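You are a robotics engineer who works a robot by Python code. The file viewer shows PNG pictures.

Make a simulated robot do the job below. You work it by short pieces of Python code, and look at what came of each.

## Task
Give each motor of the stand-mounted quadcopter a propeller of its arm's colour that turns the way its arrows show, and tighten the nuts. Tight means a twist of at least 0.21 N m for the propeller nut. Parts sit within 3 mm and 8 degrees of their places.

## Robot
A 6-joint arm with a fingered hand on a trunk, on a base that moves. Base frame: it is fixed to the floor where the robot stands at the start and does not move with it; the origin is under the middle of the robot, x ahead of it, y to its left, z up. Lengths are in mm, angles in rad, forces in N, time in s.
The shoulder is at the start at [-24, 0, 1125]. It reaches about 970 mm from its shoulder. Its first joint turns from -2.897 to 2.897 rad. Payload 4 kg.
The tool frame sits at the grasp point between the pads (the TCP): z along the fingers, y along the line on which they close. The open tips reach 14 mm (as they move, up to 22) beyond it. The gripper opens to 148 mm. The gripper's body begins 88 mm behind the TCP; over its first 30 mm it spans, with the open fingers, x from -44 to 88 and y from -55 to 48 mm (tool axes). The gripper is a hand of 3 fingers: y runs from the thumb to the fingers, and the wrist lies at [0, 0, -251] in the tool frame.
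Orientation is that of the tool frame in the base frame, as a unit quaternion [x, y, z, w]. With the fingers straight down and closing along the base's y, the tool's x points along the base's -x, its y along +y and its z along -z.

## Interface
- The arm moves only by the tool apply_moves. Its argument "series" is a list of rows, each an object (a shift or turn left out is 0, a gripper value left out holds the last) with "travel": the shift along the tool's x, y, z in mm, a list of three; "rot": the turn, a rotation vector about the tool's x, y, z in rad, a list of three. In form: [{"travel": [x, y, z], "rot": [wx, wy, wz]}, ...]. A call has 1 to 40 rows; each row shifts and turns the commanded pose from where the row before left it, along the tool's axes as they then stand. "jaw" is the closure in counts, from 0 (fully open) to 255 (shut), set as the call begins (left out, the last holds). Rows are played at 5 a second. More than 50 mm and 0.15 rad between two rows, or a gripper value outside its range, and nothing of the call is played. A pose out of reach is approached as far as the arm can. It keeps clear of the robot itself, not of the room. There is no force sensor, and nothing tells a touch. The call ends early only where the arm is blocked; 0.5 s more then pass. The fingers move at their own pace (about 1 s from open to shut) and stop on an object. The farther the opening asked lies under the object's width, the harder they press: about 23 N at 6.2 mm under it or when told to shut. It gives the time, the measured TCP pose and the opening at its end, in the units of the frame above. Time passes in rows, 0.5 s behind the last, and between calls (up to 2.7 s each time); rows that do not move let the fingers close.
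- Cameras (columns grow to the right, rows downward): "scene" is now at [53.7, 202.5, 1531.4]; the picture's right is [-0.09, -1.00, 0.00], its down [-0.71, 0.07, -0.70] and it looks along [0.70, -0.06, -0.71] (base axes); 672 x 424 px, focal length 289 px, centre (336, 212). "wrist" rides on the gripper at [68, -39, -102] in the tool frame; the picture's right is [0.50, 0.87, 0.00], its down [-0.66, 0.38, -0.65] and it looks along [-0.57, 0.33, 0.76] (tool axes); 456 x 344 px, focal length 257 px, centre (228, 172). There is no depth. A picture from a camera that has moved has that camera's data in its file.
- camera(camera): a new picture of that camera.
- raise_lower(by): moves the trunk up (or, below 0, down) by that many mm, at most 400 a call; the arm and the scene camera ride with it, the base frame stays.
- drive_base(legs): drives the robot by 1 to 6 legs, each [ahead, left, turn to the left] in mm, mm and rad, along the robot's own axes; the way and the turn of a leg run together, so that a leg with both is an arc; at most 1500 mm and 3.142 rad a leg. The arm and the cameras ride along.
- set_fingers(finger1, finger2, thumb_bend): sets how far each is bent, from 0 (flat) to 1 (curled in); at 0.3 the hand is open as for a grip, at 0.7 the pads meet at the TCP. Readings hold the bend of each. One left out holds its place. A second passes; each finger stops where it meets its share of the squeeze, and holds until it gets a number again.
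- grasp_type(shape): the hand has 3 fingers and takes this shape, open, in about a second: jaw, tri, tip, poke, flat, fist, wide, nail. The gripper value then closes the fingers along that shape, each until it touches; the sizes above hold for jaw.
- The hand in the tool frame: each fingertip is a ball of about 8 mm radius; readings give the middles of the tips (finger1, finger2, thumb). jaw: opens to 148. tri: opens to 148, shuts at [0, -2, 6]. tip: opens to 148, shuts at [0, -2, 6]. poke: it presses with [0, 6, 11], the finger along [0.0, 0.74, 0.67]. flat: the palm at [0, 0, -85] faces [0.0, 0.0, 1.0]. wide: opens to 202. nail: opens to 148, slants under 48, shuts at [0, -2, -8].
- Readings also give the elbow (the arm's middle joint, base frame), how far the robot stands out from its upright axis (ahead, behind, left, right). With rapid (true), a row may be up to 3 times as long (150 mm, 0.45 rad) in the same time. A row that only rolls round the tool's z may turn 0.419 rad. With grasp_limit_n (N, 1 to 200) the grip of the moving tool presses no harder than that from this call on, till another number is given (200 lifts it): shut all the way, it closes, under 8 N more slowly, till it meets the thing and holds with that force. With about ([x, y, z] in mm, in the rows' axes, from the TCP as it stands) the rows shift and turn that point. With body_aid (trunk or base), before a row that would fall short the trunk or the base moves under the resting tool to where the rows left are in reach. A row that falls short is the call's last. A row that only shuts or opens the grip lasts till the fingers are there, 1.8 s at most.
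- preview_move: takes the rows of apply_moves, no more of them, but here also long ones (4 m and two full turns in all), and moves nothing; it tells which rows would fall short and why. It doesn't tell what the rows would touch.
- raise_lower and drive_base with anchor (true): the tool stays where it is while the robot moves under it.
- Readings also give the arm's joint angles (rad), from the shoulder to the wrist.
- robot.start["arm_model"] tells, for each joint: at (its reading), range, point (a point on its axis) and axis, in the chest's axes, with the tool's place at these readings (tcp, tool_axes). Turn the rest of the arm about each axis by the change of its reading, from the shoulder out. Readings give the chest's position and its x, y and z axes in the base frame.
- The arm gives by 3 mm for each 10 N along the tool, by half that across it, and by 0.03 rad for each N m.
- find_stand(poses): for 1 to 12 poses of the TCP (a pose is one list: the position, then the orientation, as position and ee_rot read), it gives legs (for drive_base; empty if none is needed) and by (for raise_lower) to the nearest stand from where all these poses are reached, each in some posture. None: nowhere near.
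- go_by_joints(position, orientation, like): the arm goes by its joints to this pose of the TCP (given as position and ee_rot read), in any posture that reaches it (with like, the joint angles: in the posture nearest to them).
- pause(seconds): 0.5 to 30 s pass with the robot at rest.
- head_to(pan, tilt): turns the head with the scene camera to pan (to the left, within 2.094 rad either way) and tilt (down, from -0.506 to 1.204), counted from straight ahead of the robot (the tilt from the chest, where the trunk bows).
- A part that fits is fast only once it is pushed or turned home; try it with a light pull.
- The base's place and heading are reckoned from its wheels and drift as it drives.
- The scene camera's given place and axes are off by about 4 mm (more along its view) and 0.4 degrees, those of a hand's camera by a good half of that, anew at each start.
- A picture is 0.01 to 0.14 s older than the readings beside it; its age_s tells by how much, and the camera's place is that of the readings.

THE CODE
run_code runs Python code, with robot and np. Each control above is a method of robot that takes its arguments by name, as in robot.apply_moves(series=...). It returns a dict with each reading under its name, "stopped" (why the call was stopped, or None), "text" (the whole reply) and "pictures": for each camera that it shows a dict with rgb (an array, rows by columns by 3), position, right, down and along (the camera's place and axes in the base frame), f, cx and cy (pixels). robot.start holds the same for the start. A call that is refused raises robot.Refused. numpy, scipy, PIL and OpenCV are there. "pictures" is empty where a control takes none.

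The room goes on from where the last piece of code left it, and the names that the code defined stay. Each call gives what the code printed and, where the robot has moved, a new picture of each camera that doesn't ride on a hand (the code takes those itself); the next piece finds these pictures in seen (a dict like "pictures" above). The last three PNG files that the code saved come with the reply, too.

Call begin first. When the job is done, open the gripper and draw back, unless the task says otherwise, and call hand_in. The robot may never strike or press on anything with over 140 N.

Request:
begin()

```text
The code runs in /workdir/runs/start0.
time_s: 0.0
position: [300.0, 172.2, 1144.6]
ee_rot: [-0.001, 1.0, 0.0, 0.0]
opening: 147.9
shape: jaw
bend: [0.3, 0.3, 0.3]
fingertips: [[71.0, 41.0, 5.6], [-71.3, 41.1, 6.1], [-0.2, -81.9, 5.6]]
joint angles: [-0.543, -0.122, 0.0, 1.991, -0.075, 1.161, -1.002]
elbow: [19.0, -3.7, 1501.4]
trunk travel left (down, up): [-275.0, 42.0]
robot x, y, heading: [4.5, 1.0, 0.005]
stands out: [382.0, 278.0, 342.0, 260.0]
chest position: [-54.2, -0.7, 1129.8]
chest axes: [[0.9912, 0.0, -0.1322], [0.0, 1.0, 0.0], [0.1322, 0.0, 0.9912]]
head pan, tilt: [-0.093, 0.794]
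at 0 s; pictures: scene
```

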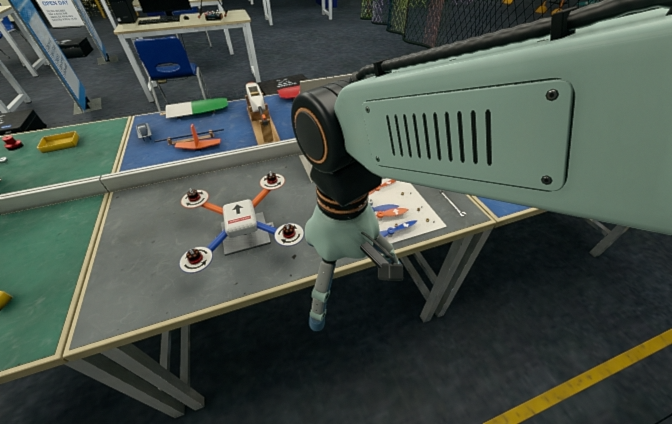

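```python
import json
from PIL import Image
s=robot.start
for k,v in s.items():
    if k not in('pictures',): print(k, v)
def save(p,name,scale=2):
    im=Image.fromarray(np.asarray(p['rgb']).astype(np.uint8))
    im=im.resize((int(im.width*scale),int(im.height*scale)),Image.LANCZOS); im.save(name)
r=robot.camera(camera='wrist'); print(r['text'])
p=r['pictures']['wrist']; print({k:v for k,v in p.items() if k!='rgb'})
save(p,'w.png')
r=robot.camera(camera='scene'); p=r['pictures']['scene'];save(p,'s.png'); print({k:v for k,v in p.items() if k!='rgb'})
```

```text
stopped None
text time_s: 0.0
position: [300.0, 172.2, 1144.6]
ee_rot: [-0.001, 1.0, 0.0, 0.0]
opening: 147.9
shape: jaw
bend: [0.3, 0.3, 0.3]
fingertips: [[71.0, 41.0, 5.6], [-71.3, 41.1, 6.1], [-0.2, -81.9, 5.6]]
joint angles: [-0.543, -0.122, 0.0, 1.991, -0.075, 1.161, -1.002]
elbow: [19.0, -3.7, 1501.4]
trunk travel left (down, up): [-275.0, 42.0]
robot x, y, heading: [4.5, 1.0, 0.005]
stands out: [382.0, 278.0, 342.0, 260.0]
chest position: [-54.2, -0.7, 1129.8]
chest axes: [[0.9912, 0.0, -0.1322], [0.0, 1.0, 0.0], [0.1322, 0.0, 0.9912]]
head pan, tilt: [-0.093, 0.794]
time_s 0.0
position [300.0, 172.2, 1144.6]
ee_rot [-0.001, 1.0, 0.0, 0.0]
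opening 147.9
shape jaw
bend [0.3, 0.3, 0.3]
fingertips [[71.0, 41.0, 5.6], [-71.3, 41.1, 6.1], [-0.2, -81.9, 5.6]]
joint angles [-0.543, -0.122, 0.0, 1.991, -0.075, 1.161, -1.002]
elbow [19.0, -3.7, 1501.4]
trunk travel left (down, up) [-275.0, 42.0]
robot x, y, heading [4.5, 1.0, 0.005]
stands out [382.0, 278.0, 342.0, 260.0]
chest position [-54.2, -0.7, 1129.8]
chest axes [[0.9912, 0.0, -0.1322], [0.0, 1.0, 0.0], [0.1322, 0.0, 0.9912]]
head pan, tilt [-0.093, 0.794]
arm_model {'at': [-0.54262, -0.12305, 0.0, 1.99194, -0.07453, 1.15995, -1.00217], 'range': [[-2.86234, 2.86234], [-1.46608, 2.05949], [0.0, 0.0], [0.03491, 2.56563], [-2.86234, 2.86234], [-2.00713, 2.00713], [-3.00197, 3.00197]], 'point': [[30.0, 0.0, -167.5], [30.0, 0.0, 0.0], [18.2, -7.1, 111.5], [23.0, -4.2, 376.2], [123.1, 56.1, 380.1], [315.5, 172.1, 311.1], [324.7, 172.1, 241.7]], 'axis': [[0.0, 0.0, -1.0], [-0.5163, 0.8564, 0.0], [0.0, 0.0, 0.0], [-0.5163, 0.8564, 0.0], [0.8186, 0.4936, -0.2937], [-0.5336, 0.8427, -0.0712], [0.1324, 0.0, -0.9912]], 'slides': [False, False, False, False, False, False, False], 'tcp': [348.6, 172.1, 62.6], 'tool_axes': [[-0.9912, 0.0001, -0.1324], [0.0001, 1.0, 0.0], [0.1324, 0.0, -0.9912]]}
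taken
{'position': array([ 231.5,  132.3, 1245.9]), 'right': array([-5.003e-01,  8.658e-01, -2.000e-04]), 'down': array([0.6549, 0.3785, 0.654 ]), 'along': array([ 0.5664,  0.3272, -0.7565]), 'f': 257.1, 'cx': 228.0, 'cy': 172.0, 'age_s': 0.036}
{'position': array([  53.7,  202.5, 1531.4]), 'right': array([-0.0927, -0.9957,  0.    ]), 'down': array([-0.7104,  0.0661, -0.7007]), 'along': array([ 0.6977, -0.0649, -0.7135]), 'f': 289.1, 'cx': 336.0, 'cy': 212.0, 'age_s': 0.052}
at 0 s; pictures: w.png, s.png
```

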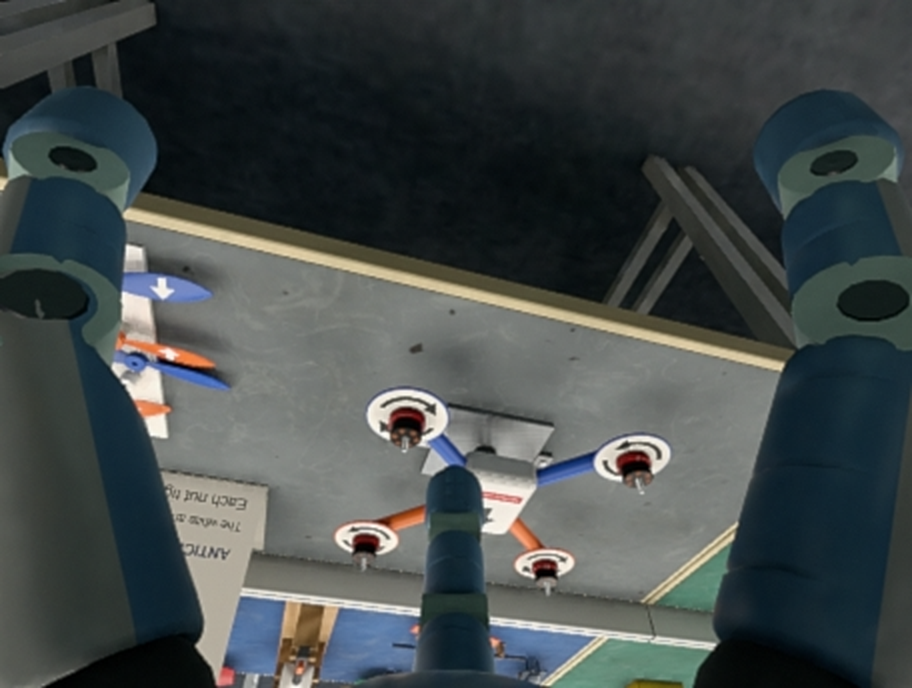

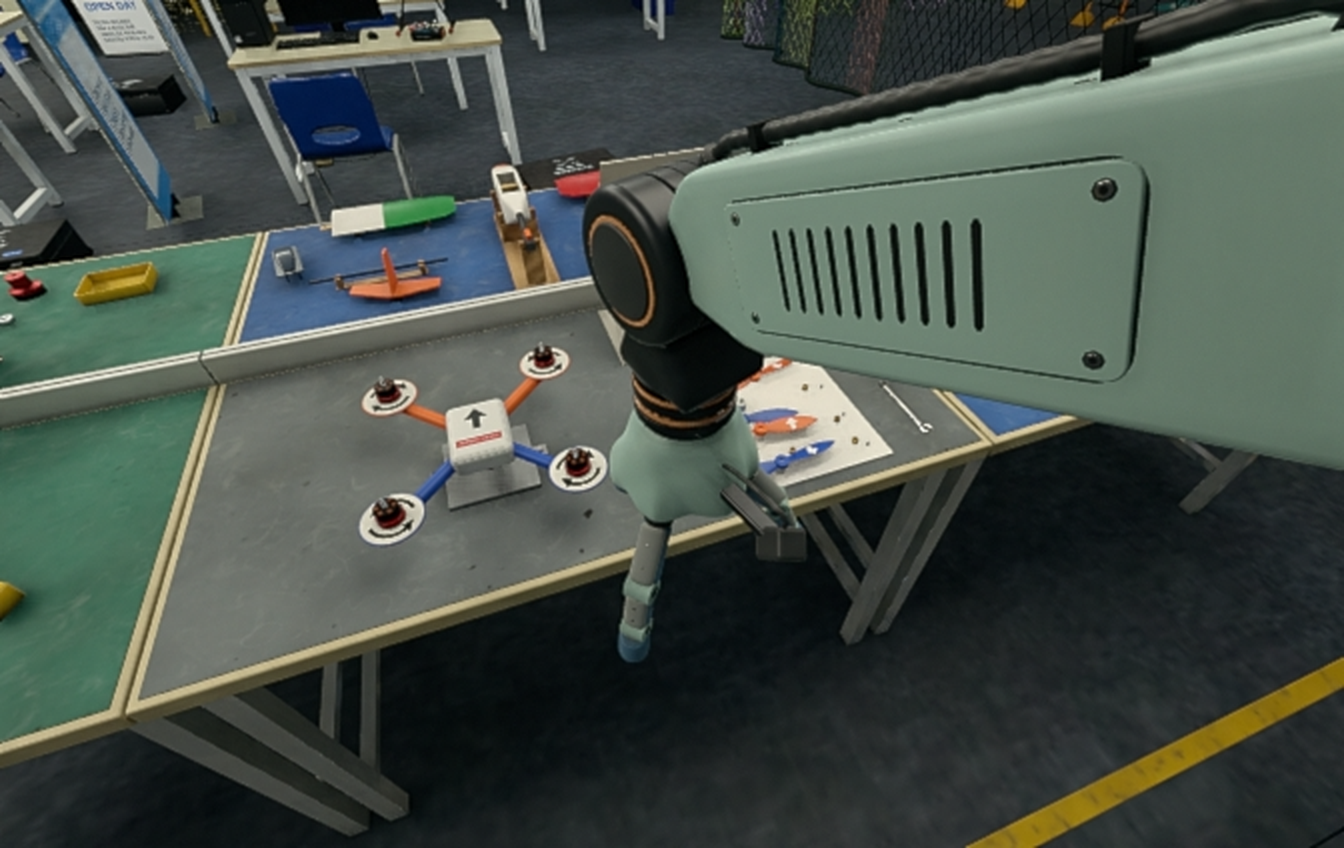

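```python
from scipy.spatial.transform import Rotation as Rot
import cv2
np.set_printoptions(precision=2,suppress=True,linewidth=150)
def ray(p,u,v):
    d=np.array(p['along'])+np.array(p['right'])*(u-p['cx'])/p['f']+np.array(p['down'])*(v-p['cy'])/p['f']
    return np.array(p['position'],float),d/np.linalg.norm(d)
def onz(p,u,v,z):
    o,d=ray(p,u,v); return o+d*(z-o[2])/d[2]
def proj(p,X):
    d=np.array(X,float)-p['position']; z=d@p['along']
    return np.array([p['cx']+p['f']*(d@p['right'])/z,p['cy']+p['f']*(d@p['down'])/z]).T
def tri(obs):
    A=np.zeros((3,3));b=np.zeros(3);rs=[]
    for p,u,v in obs:
        o,d=ray(p,u,v);M=np.eye(3)-np.outer(d,d);A+=M;b+=M@o;rs.append((o,d))
    X=np.linalg.solve(A,b)
    return X,np.array([np.linalg.norm(np.cross(X-o,d)) for o,d in rs])
W0=robot.camera(camera='wrist')['pictures']['wrist'];S0=robot.camera(camera='scene')['pictures']['scene']
for n,a,b in [('BL',(390,517),(632,455)),('BR',(578,468),(407,413)),('OL',(389,396),(545,565)),('OR',(545,362),(366,539))]:
    print(n,tri([(S0,a[0]/2,a[1]/2),(W0,b[0]/2,b[1]/2)]))
print(tri([(S0,447/2,509/2),(W0,555/2,424/2)]))
```

```text
BL (array([537.96, 534.91, 894.67]), array([0.18, 0.18]))
BR (array([599.92, 287.21, 895.21]), array([0.23, 0.23]))
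OL (array([770.36, 587.26, 907.35]), array([2.04, 2.04]))
OR (array([831.71, 345.46, 906.94]), array([0.95, 0.95]))
(array([603.41, 492.35, 819.2 ]), array([0.63, 0.63]))
at 0 s; pictures: none, as the robot has not moved
```

```python
for uv in [(130,720),(990,445),(218,388),(600,312),(892,455),(785,486),(822,366),(905,405)]:
    print(uv,onz(S0,uv[0]/2,uv[1]/2,812))
last={}
def upd(r):
    global last
    if 'position' in r and r['position'] is not None: last=r
    return r
upd(robot.start)
def P(): return np.array(last['position'],float)
def Rm(): return Rot.from_quat(last['ee_rot']).as_matrix()
def st(r=None):
    r=r or last
    print('t',r['time_s'],'pos',r['position'],'q',r['ee_rot'],'open',r['opening'],'bend',r['bend'],'stopped',r.get('stopped'))
    print('   tips',r['fingertips'],'J',r['joint angles'])
def rows_to(p0,R0,p1,R1,step=40,ang=0.12):
    rv=Rot.from_matrix(R0.T@R1).as_rotvec()
    n=max(1,int(np.ceil(max(np.linalg.norm(p1-p0)/step,np.linalg.norm(rv)/ang))))
    rows=[];R=R0.copy();d=(p1-p0)/n
    for i in range(n):
        rows.append({'travel':[float(x) for x in R.T@d],'rot':[float(x) for x in rv/n]})
        R=R@Rot.from_rotvec(rv/n).as_matrix()
    return rows
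def Rdown(yaw):
    # yaw 0: tool x -> -x, y -> +y ; yaw about base z
    return Rot.from_euler('z',yaw).as_matrix()@np.diag([-1.,1,-1])
r=upd(robot.head_to(pan=-0.35,tilt=0.75)); st()
print(r.keys())
save(r['pictures']['scene'],'s.png') if r['pictures'] else None
```

```text
(130, 720) [336.12 807.9  812.  ]
(990, 445) [ 658.19 -391.48  812.  ]
(218, 388) [928.65 968.   812.  ]
(600, 312) [1108.14  260.13  812.  ]
(892, 455) [ 651.72 -219.15  812.  ]
(785, 486) [604.13 -27.75 812.  ]
(822, 366) [ 886.85 -166.41  812.  ]
(905, 405) [ 766.03 -285.43  812.  ]
t 1.2 pos [300.0, 172.2, 1144.6] q [-0.001, 1.0, 0.0, 0.0] open 147.9 bend [0.3, 0.3, 0.3] stopped None
   tips [[71.0, 41.0, 5.6], [-71.3, 41.1, 6.1], [-0.2, -81.9, 5.6]] J [-0.543, -0.122, 0.0, 1.991, -0.075, 1.161, -1.002]
dict_keys(['stopped', 'text', 'time_s', 'position', 'ee_rot', 'opening', 'shape', 'bend', 'fingertips', 'joint angles', 'elbow', 'trunk travel left (down, up)', 'robot x, y, heading', 'stands out', 'chest position', 'chest axes', 'head pan, tilt', 'pictures'])
at 1 s; pictures: scene
```

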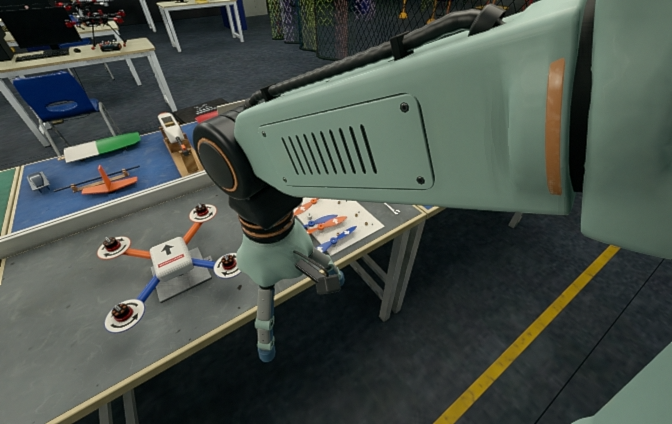

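```python
cmd={'p':P(),'R':Rm()}
def play(rows,**kw):
    r=None
    for i in range(0,len(rows),40):
        r=upd(robot.apply_moves(series=rows[i:i+40],**kw))
        if r['stopped']: print('STOPPED',r['stopped']); break
    return r
def goto(p,R=None,step=40,ang=0.12,**kw):
    p=np.array(p,float); R=Rm() if R is None else R
    r=play(rows_to(P(),Rm(),p,R,step,ang),**kw)
    print('goto err',P()-p,'ang',np.round(np.degrees(Rot.from_matrix(Rm()@R.T).as_rotvec()),2),'t',r['time_s'])
    return r
pics={}
def wr(name=None,scale=2,fn='w.png'):
    p=robot.camera(camera='wrist')['pictures']['wrist']; p['tcp']=P(); p['R']=Rm()
    if name: pics[name]=p
    if fn: save(p,fn,scale)
    return p
def sc(name=None,scale=2,fn='s.png'):
    p=robot.camera(camera='scene')['pictures']['scene']
    if name: pics[name]=p
    if fn: save(p,fn,scale)
    return p
goto([560,-20,1120],Rdown(np.radians(-15))); st()
wr('a1',2.5); sc('s1')
```

```text
goto err [ 0.2 -0.9 -0.8] ang [ 0.47  0.05 -0.17] t 3.4
t 3.4 pos [560.2, -20.9, 1119.2] q [0.132, 0.991, 0.004, -0.001] open 147.9 bend [0.3, 0.3, 0.3] stopped None
   tips [[71.0, 41.0, 5.6], [-71.3, 41.1, 6.1], [-0.2, -81.9, 5.6]] J [0.042, 0.459, 0.0, 1.218, 0.012, 1.335, -1.349]
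at 3 s; pictures: scene, w.png, s.png
```

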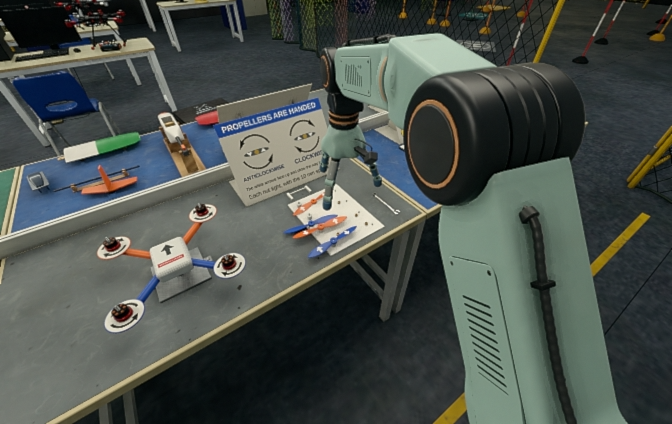

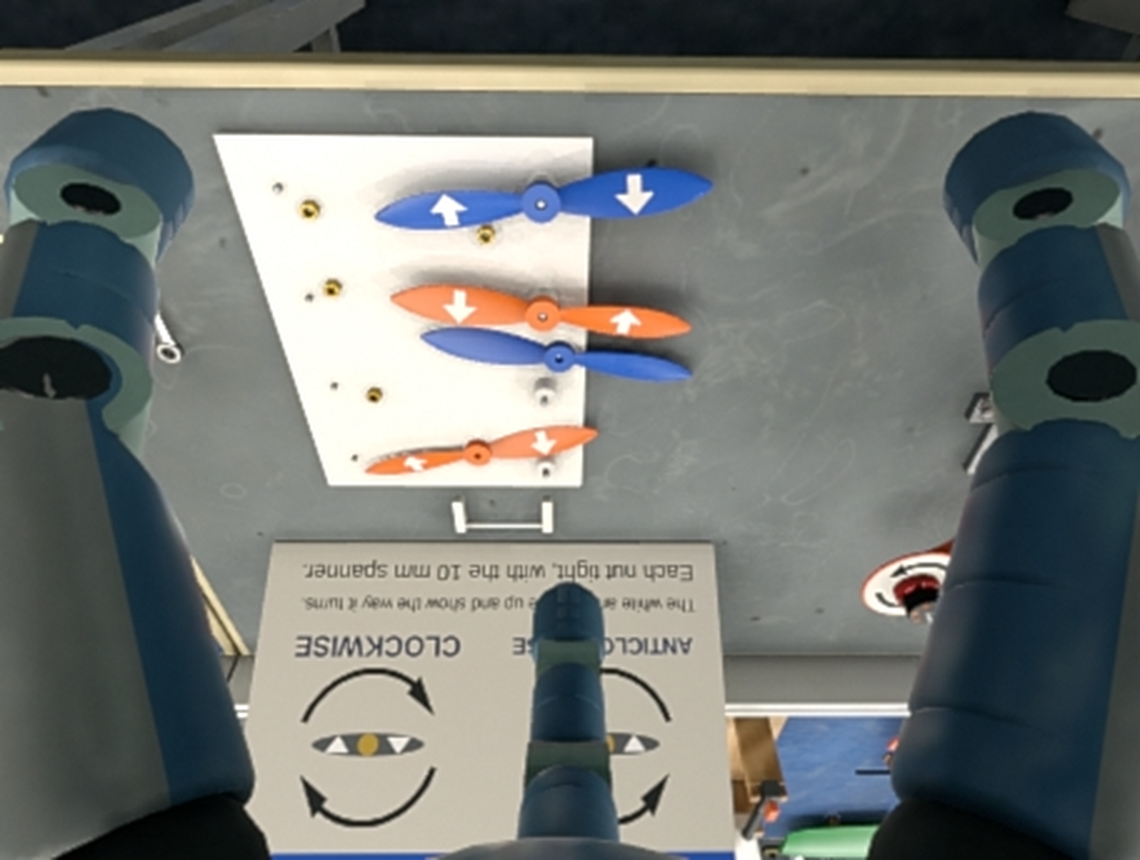

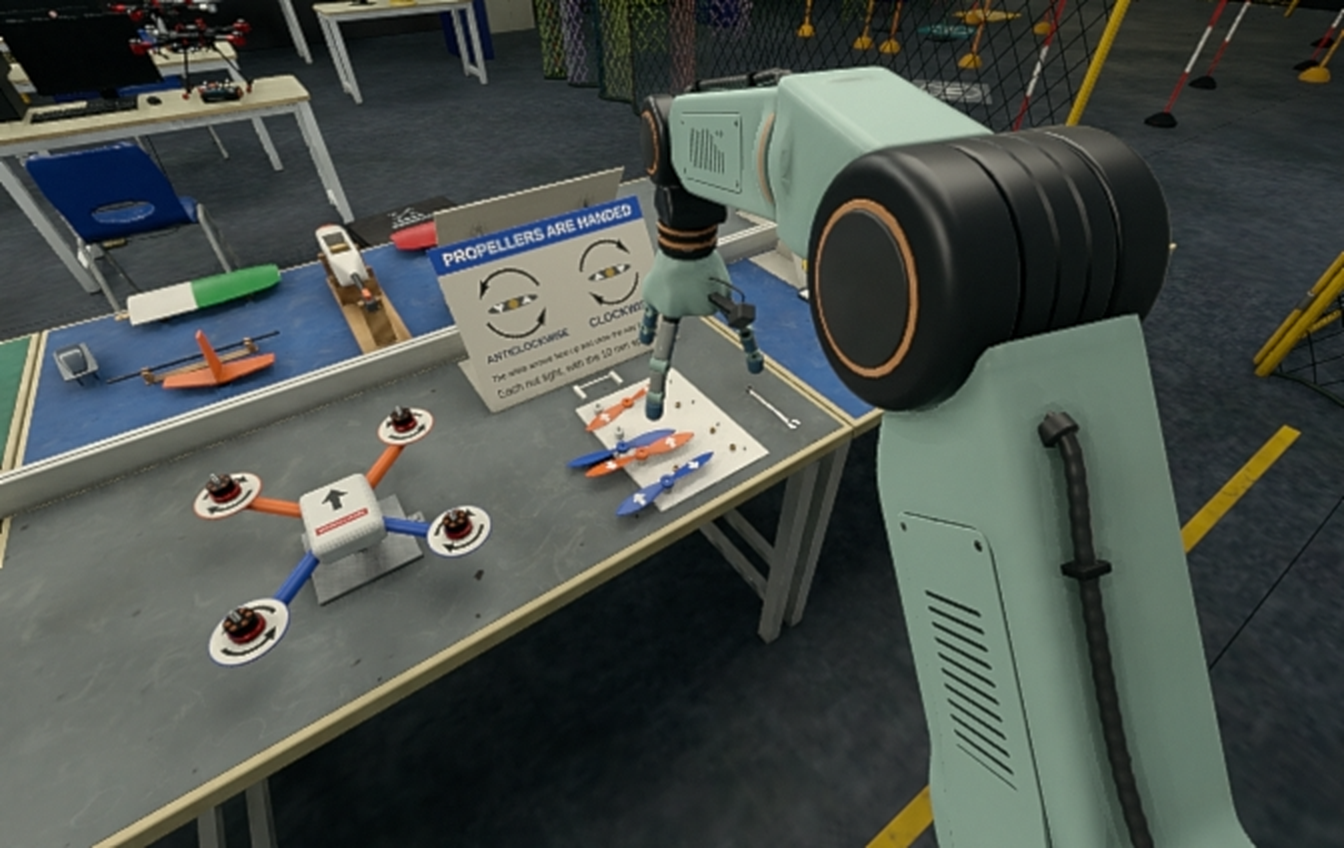

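```python
def savr(p,name,scale=2.5,box=None):
    # rotated 180 deg view
    im=Image.fromarray(np.asarray(p['rgb']).astype(np.uint8))
    if box: im=im.crop(box)
    im=im.resize((int(im.width*scale),int(im.height*scale)),Image.BICUBIC); im.save(name)
goto([640,-90,980],Rdown(np.radians(-15))); st()
wr('a2',2.5,'w1.png')
goto([720,-60,980],Rdown(np.radians(-15))); st()
wr('a3',2.5,'w2.png')
```

```text
goto err [ 0.2 -1.6  2.4] ang [-0.34  0.04  0.07] t 4.8
t 4.8 pos [640.2, -91.6, 982.4] q [0.13, 0.992, -0.003, 0.0] open 147.9 bend [0.3, 0.3, 0.3] stopped None
   tips [[71.0, 41.0, 5.6], [-71.3, 41.1, 6.1], [-0.2, -81.9, 5.6]] J [0.14, 0.838, 0.0, 0.922, 0.014, 1.251, -1.45]
goto err [-31.5 -11.7   1.4] ang [-0.36 -0.07 -0.17] t 5.7
t 5.7 pos [688.5, -71.7, 981.4] q [0.132, 0.991, -0.003, 0.001] open 147.9 bend [0.3, 0.3, 0.3] stopped None
   tips [[71.0, 41.0, 5.6], [-71.3, 41.1, 6.1], [-0.2, -81.9, 5.6]] J [0.101, 1.171, 0.0, 0.248, 0.007, 1.587, -1.407]
at 6 s; pictures: scene, w1.png, w2.png
```

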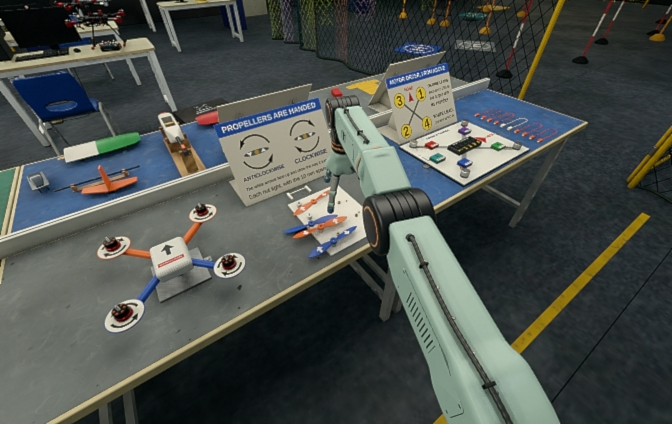

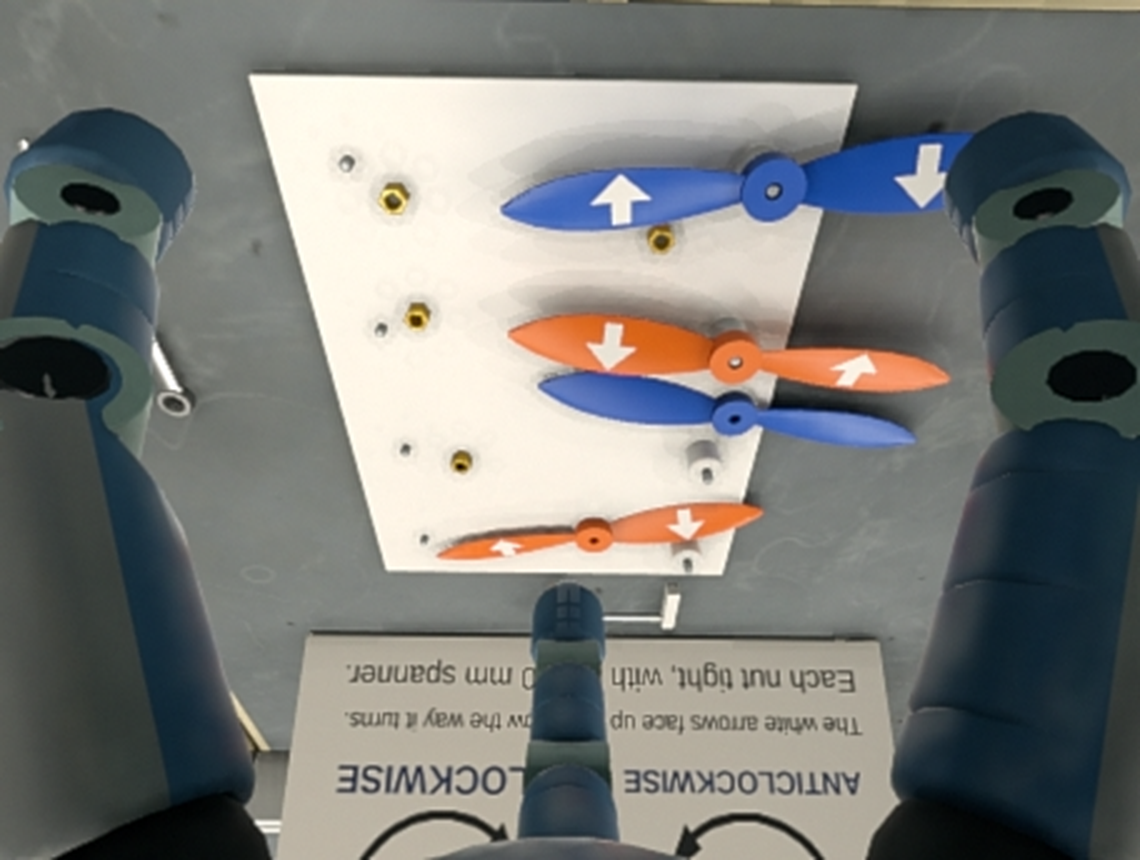

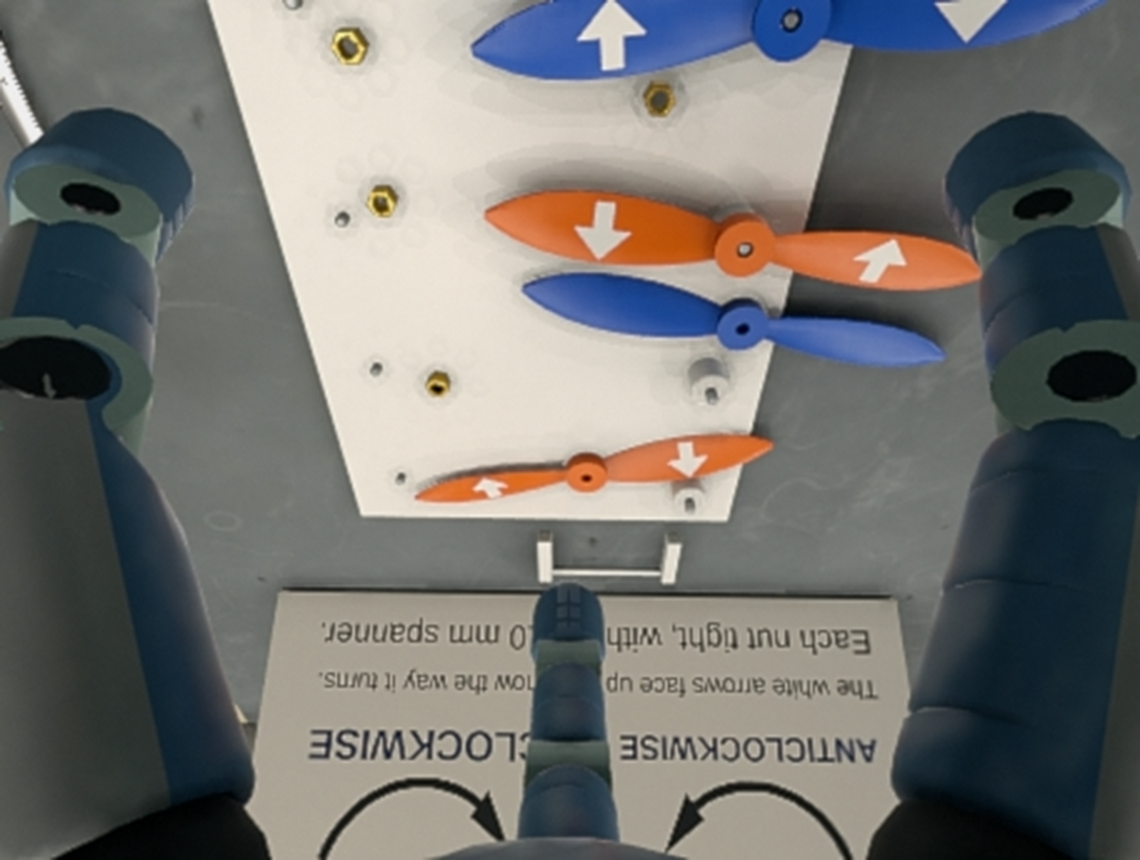

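```python
a1,a2,a3=pics['a1'],pics['a2'],pics['a3']
def T3(*o,s=2.5): return tri([(p,u/s-0.5+0.5/s+0.5*0,v/s-0.5+0.5/s) for p,u,v in o])
def T3(*o,s=2.5): return tri([(p,u/s,v/s) for p,u,v in o])
L={'blue1':[(541,204),(773,190),(791,19)],'or1':[(543,316),(735,362),(745,249)],'blue2':[(559,358),(735,419),(742,329)],'or2':[(478,453),(594,540),(586,478)],
'n1':[(310,209),(394,199),(349,46)],'n2':[(333,288),(417,317),(382,202)],'n3':[(374,395),(461,462),(438,385)],'n4':[(486,235),(661,240),(659,100)],
'cFL':[(582,486),(723,575),(728,521)],'cFR':[(329,485),(386,570),(362,516)],'peg3':[(545,398),(707,477),(712,397)],'tipb1':[(375,217),(501,211),(471,48)],'tipo1a':[(391,299),(509,335),(485,215)],'tipo1b':[(691,327),(949,379),(982,271)]}
for k,v in L.items(): print(k,T3((a1,*v[0]),(a2,*v[1]),(a3,*v[2])))
goto([480,-20,1120],Rdown(np.radians(-15))); st()
upd(robot.head_to(pan=0,tilt=1.2)); print(last['stands out'])
```

```text
blue1 (array([627.02, -19.66, 850.85]), array([0.33, 0.7 , 0.54]))
or1 (array([699.12,  -1.57, 851.42]), array([0.42, 1.08, 0.8 ]))
blue2 (array([739.25,  19.32, 836.58]), array([0.76, 1.12, 0.4 ]))
or2 (array([846.19, -21.99, 836.96]), array([1.36, 1.48, 0.12]))
n1 (array([ 673.74, -154.66,  831.94]), array([0.58, 1.08, 0.54]))
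n2 (array([ 725.03, -139.93,  832.22]), array([0.52, 1.07, 0.55]))
n3 (array([ 808.59, -107.43,  832.92]), array([0.2 , 0.88, 0.81]))
n4 (array([662.32, -47.5 , 832.81]), array([0.41, 0.88, 0.51]))
cFL (array([871.77,  73.59, 825.23]), array([0.43, 1.32, 1.35]))
cFR (array([ 924.66, -139.82,  825.59]), array([0.4 , 1.08, 1.46]))
peg3 (array([770.28,  16.23, 847.33]), array([1.78, 1.89, 0.26]))
tipb1 (array([ 660.07, -112.78,  849.91]), array([0.61, 1.13, 0.58]))
tipo1a (array([711.92, -99.22, 850.63]), array([0.52, 1.  , 0.67]))
tipo1b (array([686.06,  98.22, 844.55]), array([0.54, 1.43, 1.75]))
goto err [-1.1 -0.3 -1.1] ang [ 0.15 -0.6  -0.06] t 7.7
t 7.7 pos [478.9, -20.3, 1118.9] q [0.131, 0.991, 0.002, 0.005] open 147.9 bend [0.3, 0.3, 0.3] stopped None
   tips [[71.0, 41.0, 5.6], [-71.3, 41.1, 6.1], [-0.2, -81.9, 5.6]] J [0.045, 0.229, 0.0, 1.587, 0.01, 1.185, -1.358]
[570.0, 278.0, 335.0, 260.0]
at 9 s; pictures: scene
```

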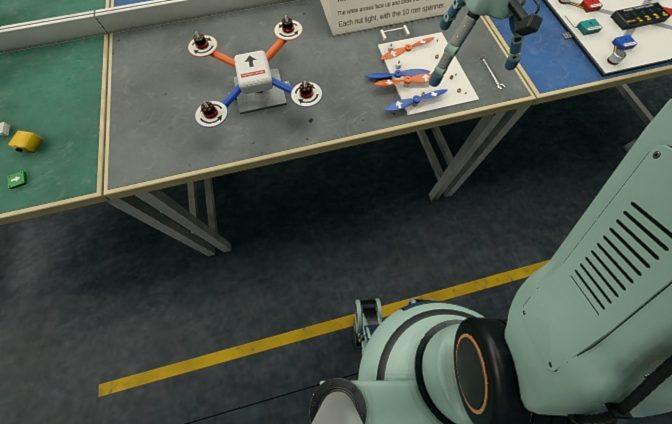

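```python
def yaw_of(R=None):
    R=Rm() if R is None else R
    return np.arctan2(-R[0,1],R[1,1])
def roll(dyaw,step=0.35,**kw):
    n=max(1,int(np.ceil(abs(dyaw)/step)))
    return play([{'rot':[0,0,-dyaw/n]}]*n,**kw)
roll(np.radians(-170)); st()
wr('b1',2,'w1.png')
goto([380,-420,1120],Rdown(np.radians(-250))); st(); print(last['stands out'])
wr('b2',2,'w2.png')
```

```text
t 11.1 pos [478.6, -20.4, 1118.7] q [0.999, -0.044, -0.002, 0.0] open 147.9 bend [0.3, 0.3, 0.3] stopped None
   tips [[71.0, 41.0, 5.6], [-71.3, 41.1, 6.1], [-0.2, -81.9, 5.6]] J [0.044, 0.234, 0.0, 1.578, 0.009, 1.199, 1.613]
goto err [ 1.4 -0.7 -1.8] ang [ 0.15 -0.38 -0.05] t 13.8
t 13.8 pos [381.4, -420.7, 1118.2] q [0.819, -0.574, 0.002, -0.003] open 147.9 bend [0.3, 0.3, 0.3] stopped None
   tips [[71.0, 41.0, 5.6], [-71.3, 41.1, 6.1], [-0.2, -81.9, 5.6]] J [0.853, 0.497, 0.0, 1.229, 0.11, 1.326, 1.92]
[470.0, 278.0, 335.0, 511.0]
at 14 s; pictures: scene, w1.png, w2.png
```

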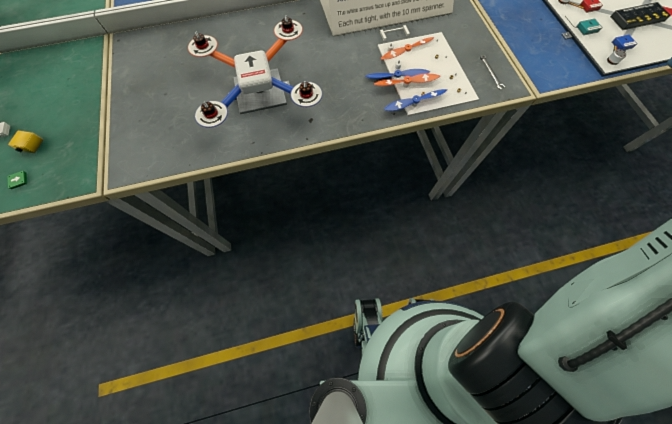

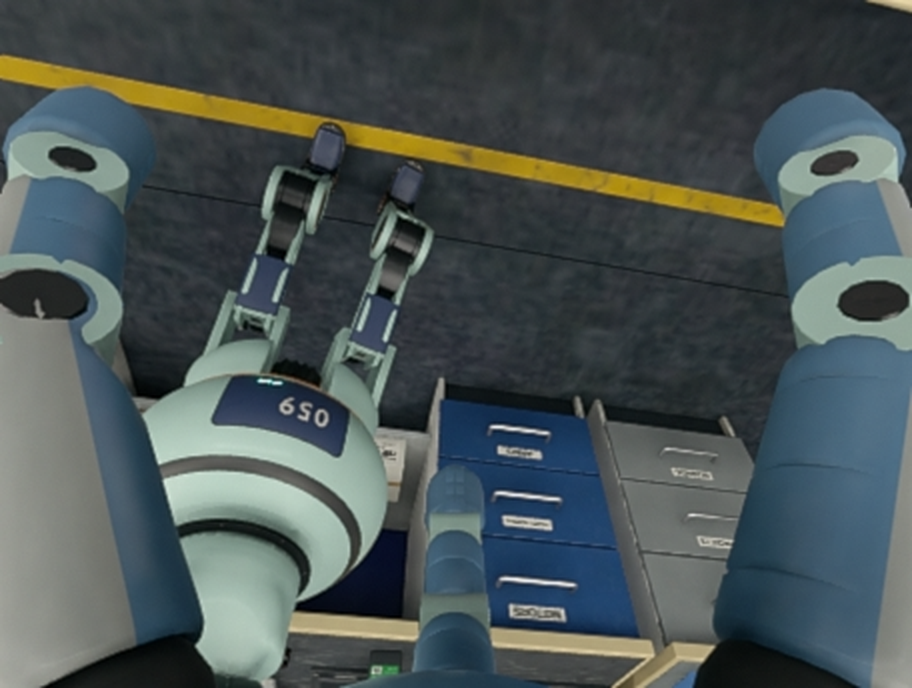

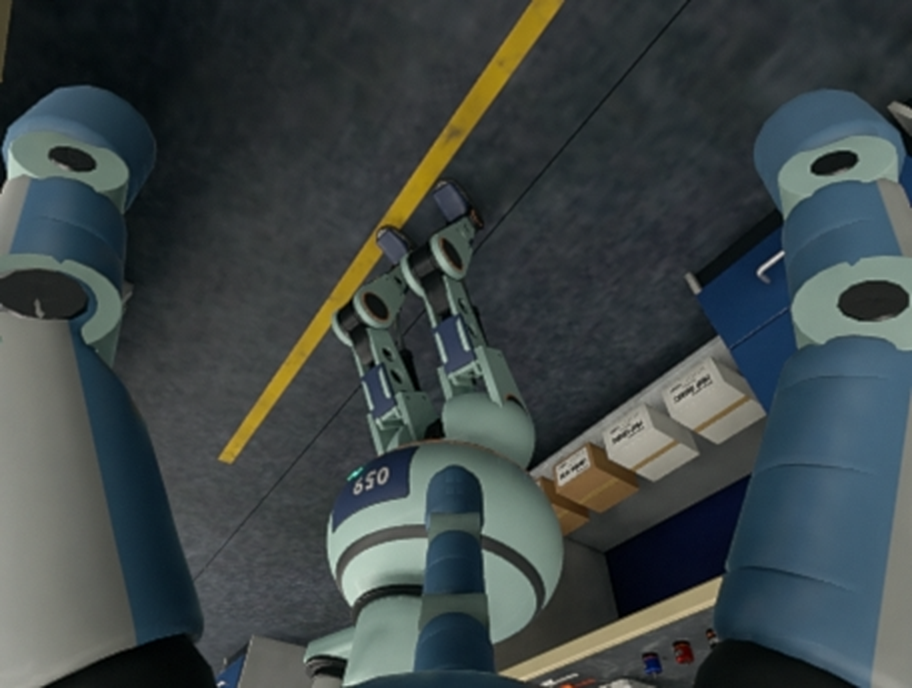

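```python
b1,b2=pics['b1'],pics['b2']
print('label',T3((b1,305,413),(b2,372,480),s=2))
print('led',T3((b1,269,381),(b2,356,474),s=2))
print('toeR',T3((b1,330,124),(b2,442,181),s=2))
print('kneeR',T3((b1,297,172),(b2,420,258),s=2))
S=seen['scene']
e=[onz(S,u,v,823) for u,v in [(106,195),(300,154),(533,103)]];print(e)
for u,v in [(0,57),(1140,68),(0,86),(1140,98)]: print(onz(a1,u/2.5,v/2.5,823))
print(robot.find_stand(poses=[[770,587,930,*Rot.from_matrix(Rdown(0)).as_quat()],[832,345,930,*Rot.from_matrix(Rdown(0)).as_quat()],[770,-290,825,*Rot.from_matrix(Rdown(0)).as_quat()],[846,-22,830,*Rot.from_matrix(Rdown(0)).as_quat()]])['text'])
```

```text
label (array([ 73.35, -17.02, 824.15]), array([1.77, 1.77]))
led (array([ 63.71,  33.05, 785.98]), array([0.94, 0.94]))
toeR (array([-228.88,  170.45, -872.02]), array([40.29, 40.29]))
kneeR (array([-144.24,  171.13, -181.39]), array([18.1, 18.1]))
[array([338.26, 803.73, 823.  ]), array([461.49, 308.8 , 823.  ]), array([ 636.93, -371.29,  823.  ])]
[ 633.27 -318.74  823.  ]
[479.91 285.13 823.  ]
[ 649.03 -323.    823.  ]
[492.31 297.54 823.  ]
legs: [[450.0, 150.0, 0.0]]
by: -100.0
at 14 s; pictures: scene
```

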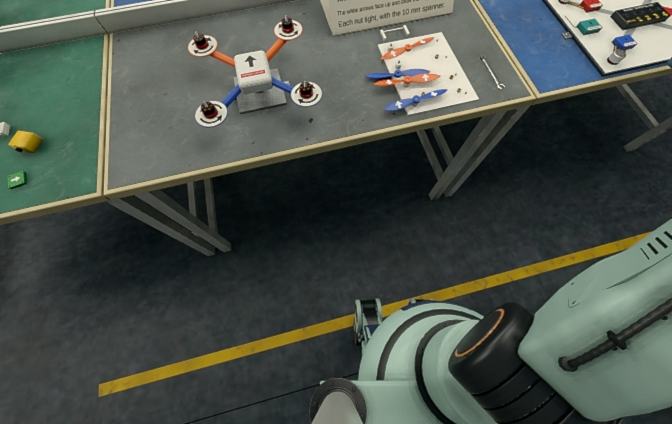

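```python
goto([350,-50,1130],Rdown(np.radians(-130)))
roll(np.radians(100)); st()
r=upd(robot.drive_base(legs=[[0,0,0.257],[250,40,0]])); print(r['text'])
```

```text
goto err [0.6 0.1 0.6] ang [0.   0.   0.57] t 17.8
t 19.3 pos [350.3, -49.7, 1130.8] q [0.254, 0.967, 0.002, 0.0] open 147.9 bend [0.3, 0.3, 0.3] stopped None
   tips [[71.0, 41.0, 5.6], [-71.3, 41.1, 6.1], [-0.2, -81.9, 5.6]] J [0.147, -0.098, 0.0, 1.991, 0.024, 1.117, -1.213]
time_s: 22.3
position: [580.2, 142.7, 1131.4]
ee_rot: [0.13, 0.992, 0.002, 0.0]
opening: 147.9
shape: jaw
bend: [0.3, 0.3, 0.3]
fingertips: [[71.0, 41.0, 5.6], [-71.3, 41.1, 6.1], [-0.2, -81.9, 5.6]]
joint angles: [0.147, -0.099, 0.0, 1.99, 0.024, 1.119, -1.208]
elbow: [253.1, 106.4, 1499.4]
trunk travel left (down, up): [-275.0, 42.0]
robot x, y, heading: [228.2, 98.2, 0.26]
stands out: [442.0, 278.0, 334.0, 260.0]
chest position: [177.1, 86.4, 1128.6]
chest axes: [[0.9581, 0.254, -0.1325], [-0.2562, 0.9666, 0.0001], [0.1281, 0.0339, 0.9912]]
head pan, tilt: [0.0, 1.203]
at 22 s; pictures: scene
```

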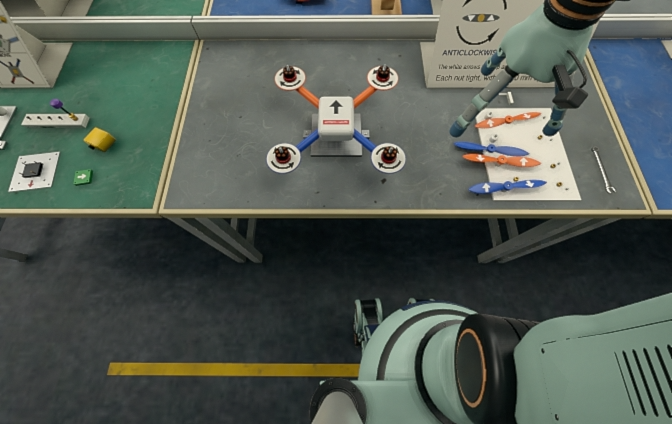

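```python
S=seen['scene']
TH=0.260
Ut=np.array([np.cos(TH),np.sin(TH),0]);Vt=np.array([-np.sin(TH),np.cos(TH),0]);Zt=np.array([0,0,1.])
def uvz(X): X=np.array(X); return np.array([X@Ut,X@Vt,X[2]])
def xyz(u,v,z): return u*Ut+v*Vt+z*Zt
print('edge',uvz(onz(S,200,215,823)),uvz(onz(S,600,215,823)))
for z in (300,450,550): print('knee',uvz(onz(S,367,299,z)))
for z in (780,850,900): print('body',uvz(onz(S,445,301,z)))
print('leg foot',uvz(onz(S,485,262,0)),uvz(onz(S,250,262,0)))
r=upd(robot.drive_base(legs=[[90,0,0]])); print(r['text'])
```

```text
edge [531.45 589.61 823.  ] [ 530.92 -414.78  823.  ]
knee [368.72 124.35 300.  ]
knee [357.23 139.78 450.  ]
knee [349.57 150.08 550.  ]
body [327.26 -12.92 780.  ]
body [322.35  12.36 850.  ]
body [318.85  30.41 900.  ]
leg foot [ 577.   -530.16    0.  ] [577.63 697.41   0.  ]
time_s: 23.8
position: [665.5, 165.5, 1130.9]
ee_rot: [0.13, 0.992, 0.001, 0.0]
opening: 147.9
shape: jaw
bend: [0.3, 0.3, 0.3]
fingertips: [[71.0, 41.0, 5.6], [-71.3, 41.1, 6.1], [-0.2, -81.9, 5.6]]
joint angles: [0.147, -0.098, 0.0, 1.99, 0.024, 1.119, -1.208]
elbow: [338.4, 128.6, 1497.0]
trunk travel left (down, up): [-275.0, 42.0]
robot x, y, heading: [318.5, 120.3, 0.259]
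stands out: [442.0, 277.0, 335.0, 260.0]
chest position: [263.0, 109.3, 1128.8]
chest axes: [[0.958, 0.2542, -0.133], [-0.2564, 0.9666, 0.0], [0.1285, 0.0341, 0.9911]]
head pan, tilt: [0.0, 1.203]
at 24 s; pictures: scene
```

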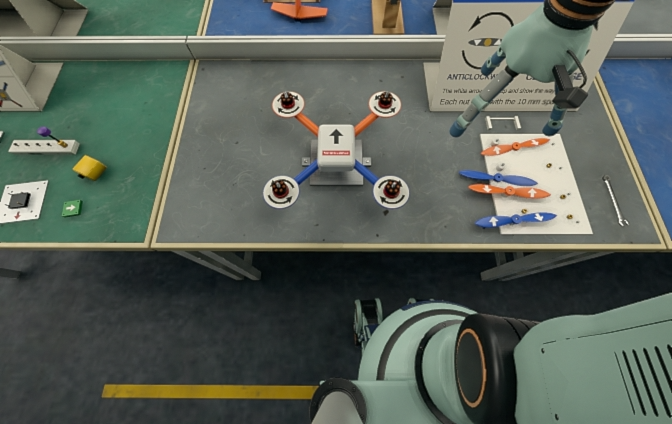

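```python
def Rt(yawdeg): return Rdown(TH+np.radians(yawdeg))
def gt(u,v,z,yaw=None,**kw):
    return goto(xyz(u,v,z),None if yaw is None else Rt(yaw),**kw)
gt(654,122,1060,-30)
gt(654,122,960,-30); wr('BR1',2.5,'w1.png'); st()
gt(893,118,975,-30); wr('OR1',2.5,'w2.png'); st()
```

```text
goto err [0.54 0.57 1.2 ] ang [-0.02 -0.11  0.28] t 24.9
goto err [-1.46  0.47 -1.8 ] ang [ 0.14  0.21 -0.18] t 26.0
t 26.0 pos [599.2, 286.5, 958.2] q [0.133, 0.991, 0.001, -0.002] open 147.9 bend [0.3, 0.3, 0.3] stopped None
   tips [[71.0, 41.0, 5.6], [-71.3, 41.1, 6.1], [-0.2, -81.9, 5.6]] J [-0.251, 0.129, 0.0, 2.302, -0.056, 0.586, -0.747]
goto err [ 1.25 -0.51  1.1 ] ang [ 0.06  0.45 -0.3 ] t 27.9
t 27.9 pos [833.9, 343.1, 976.1] q [0.134, 0.991, 0.0, -0.004] open 147.9 bend [0.3, 0.3, 0.3] stopped None
   tips [[71.0, 41.0, 5.6], [-71.3, 41.1, 6.1], [-0.2, -81.9, 5.6]] J [-0.14, 0.595, 0.0, 1.412, -0.019, 1.009, -0.895]
at 28 s; pictures: scene, w1.png, w2.png
```

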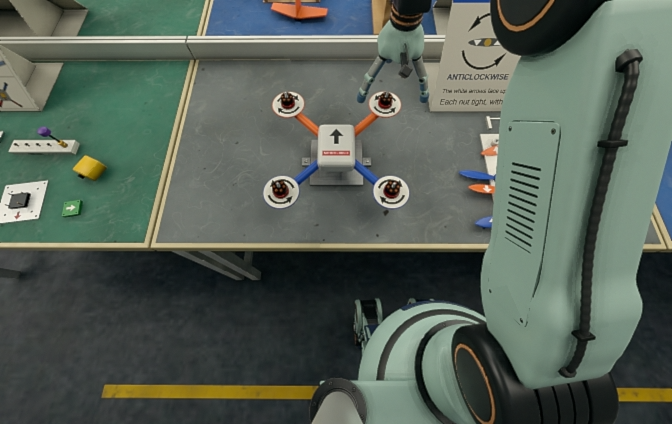

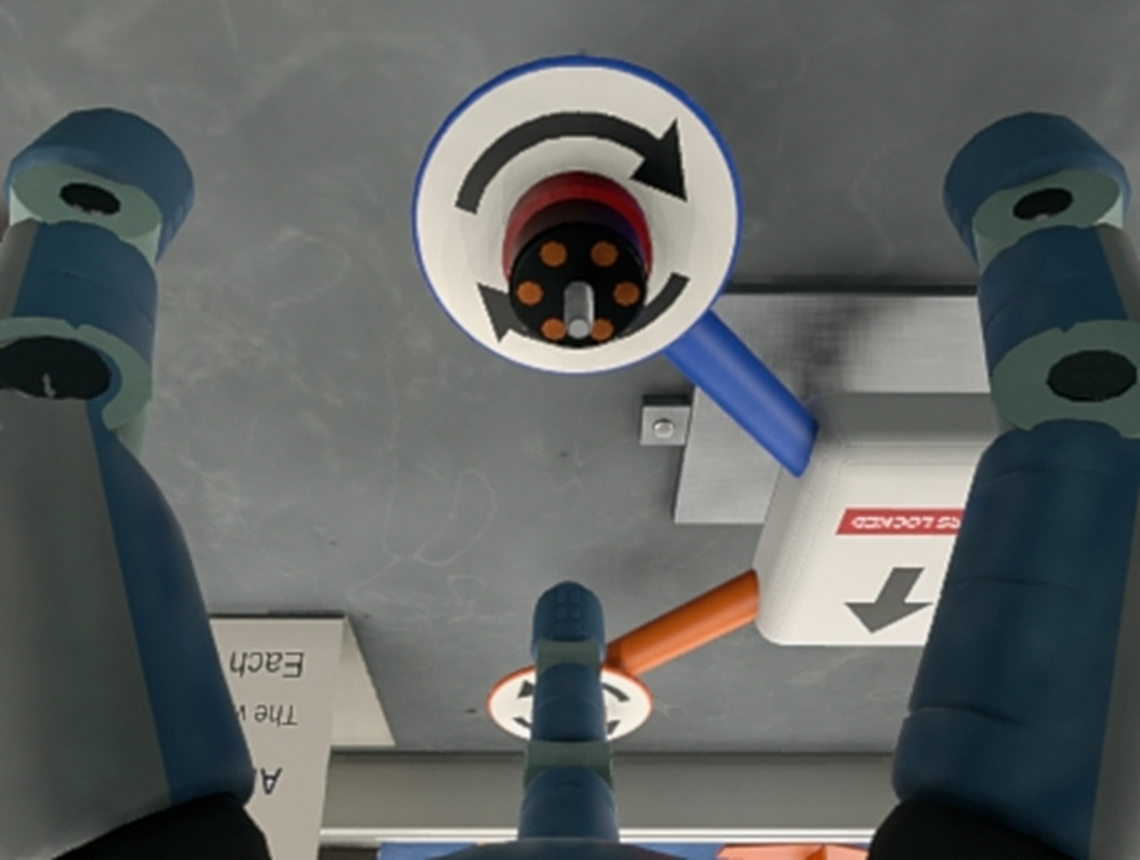

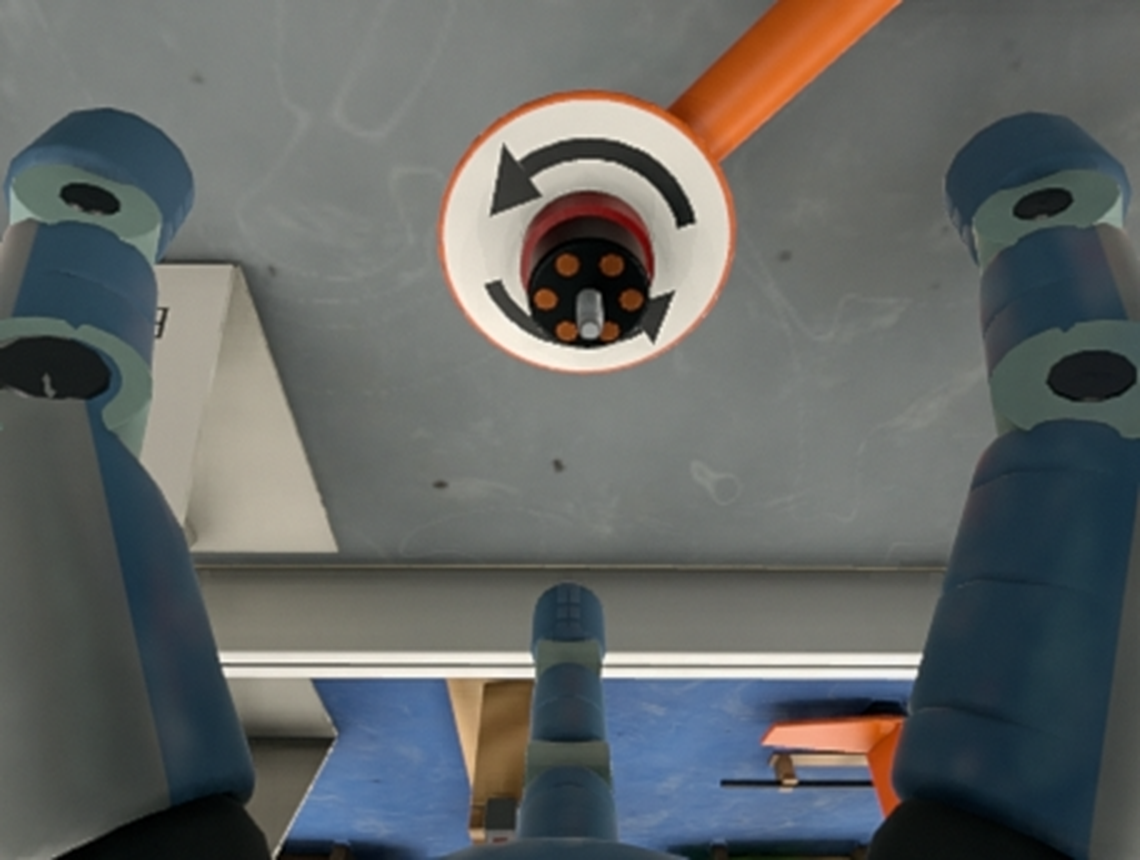

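```python
gt(893,118,1010,-30)
gt(896,368,1010,-30)
gt(896,368,975,-30); wr('OL1',2.5,'w1.png'); st()
gt(896,368,1000,-30)
gt(658,377,1000,-30)
gt(658,377,965,-30); wr('BL1',2.5,'w2.png'); st()
for k in ['BR1','OR1','OL1','BL1']:
    p=pics[k]; R=p['R']; print(k,R.T@(p['position']-p['tcp']),np.round(R.T@p['right'],4).tolist(),np.round(R.T@p['along'],4).tolist())
```

```text
goto err [-0.45  0.39  0.8 ] ang [-0.4  -0.41  0.16] t 28.5
goto err [ 0.82 -1.38  2.  ] ang [ 0.11 -0.02  0.16] t 30.4
goto err [-2.18  0.72 -0.7 ] ang [ 0.23 -0.03  0.16] t 31.1
t 31.1 pos [769.1, 586.7, 974.3] q [0.13, 0.991, 0.002, 0.0] open 147.9 bend [0.3, 0.3, 0.3] stopped None
   tips [[71.0, 41.0, 5.6], [-71.3, 41.1, 6.1], [-0.2, -81.9, 5.6]] J [-0.531, 0.857, 0.0, 0.939, -0.068, 1.229, -0.501]
goto err [0.52 0.22 0.6 ] ang [ 0.23 -0.03  0.17] t 31.7
goto err [ 0.43 -0.09 -3.  ] ang [-0.03 -0.23 -0.18] t 33.4
goto err [-0.77  0.21  1.5 ] ang [-0.11  0.02 -0.3 ] t 34.0
t 34.0 pos [538.2, 533.7, 966.5] q [0.134, 0.991, -0.001, 0.0] open 147.9 bend [0.3, 0.3, 0.3] stopped None
   tips [[71.0, 41.0, 5.6], [-71.3, 41.1, 6.1], [-0.2, -81.9, 5.6]] J [-0.799, 0.41, 0.0, 1.854, -0.134, 0.792, -0.154]
BR1 [  67.62  -39.99 -101.17] [0.4969, 0.8678, 0.0012] [-0.568, 0.3242, 0.7565]
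OR1 [  69.33  -41.29 -100.71] [0.5013, 0.8652, 0.0011] [-0.5683, 0.3283, 0.7546]
OL1 [  68.44  -40.42 -101.33] [0.5001, 0.8659, 0.0011] [-0.5668, 0.3263, 0.7564]
BL1 [  68.3   -40.6  -101.64] [0.5013, 0.8652, 0.0022] [-0.5669, 0.3265, 0.7564]
at 34 s; pictures: scene, w1.png, w2.png
```

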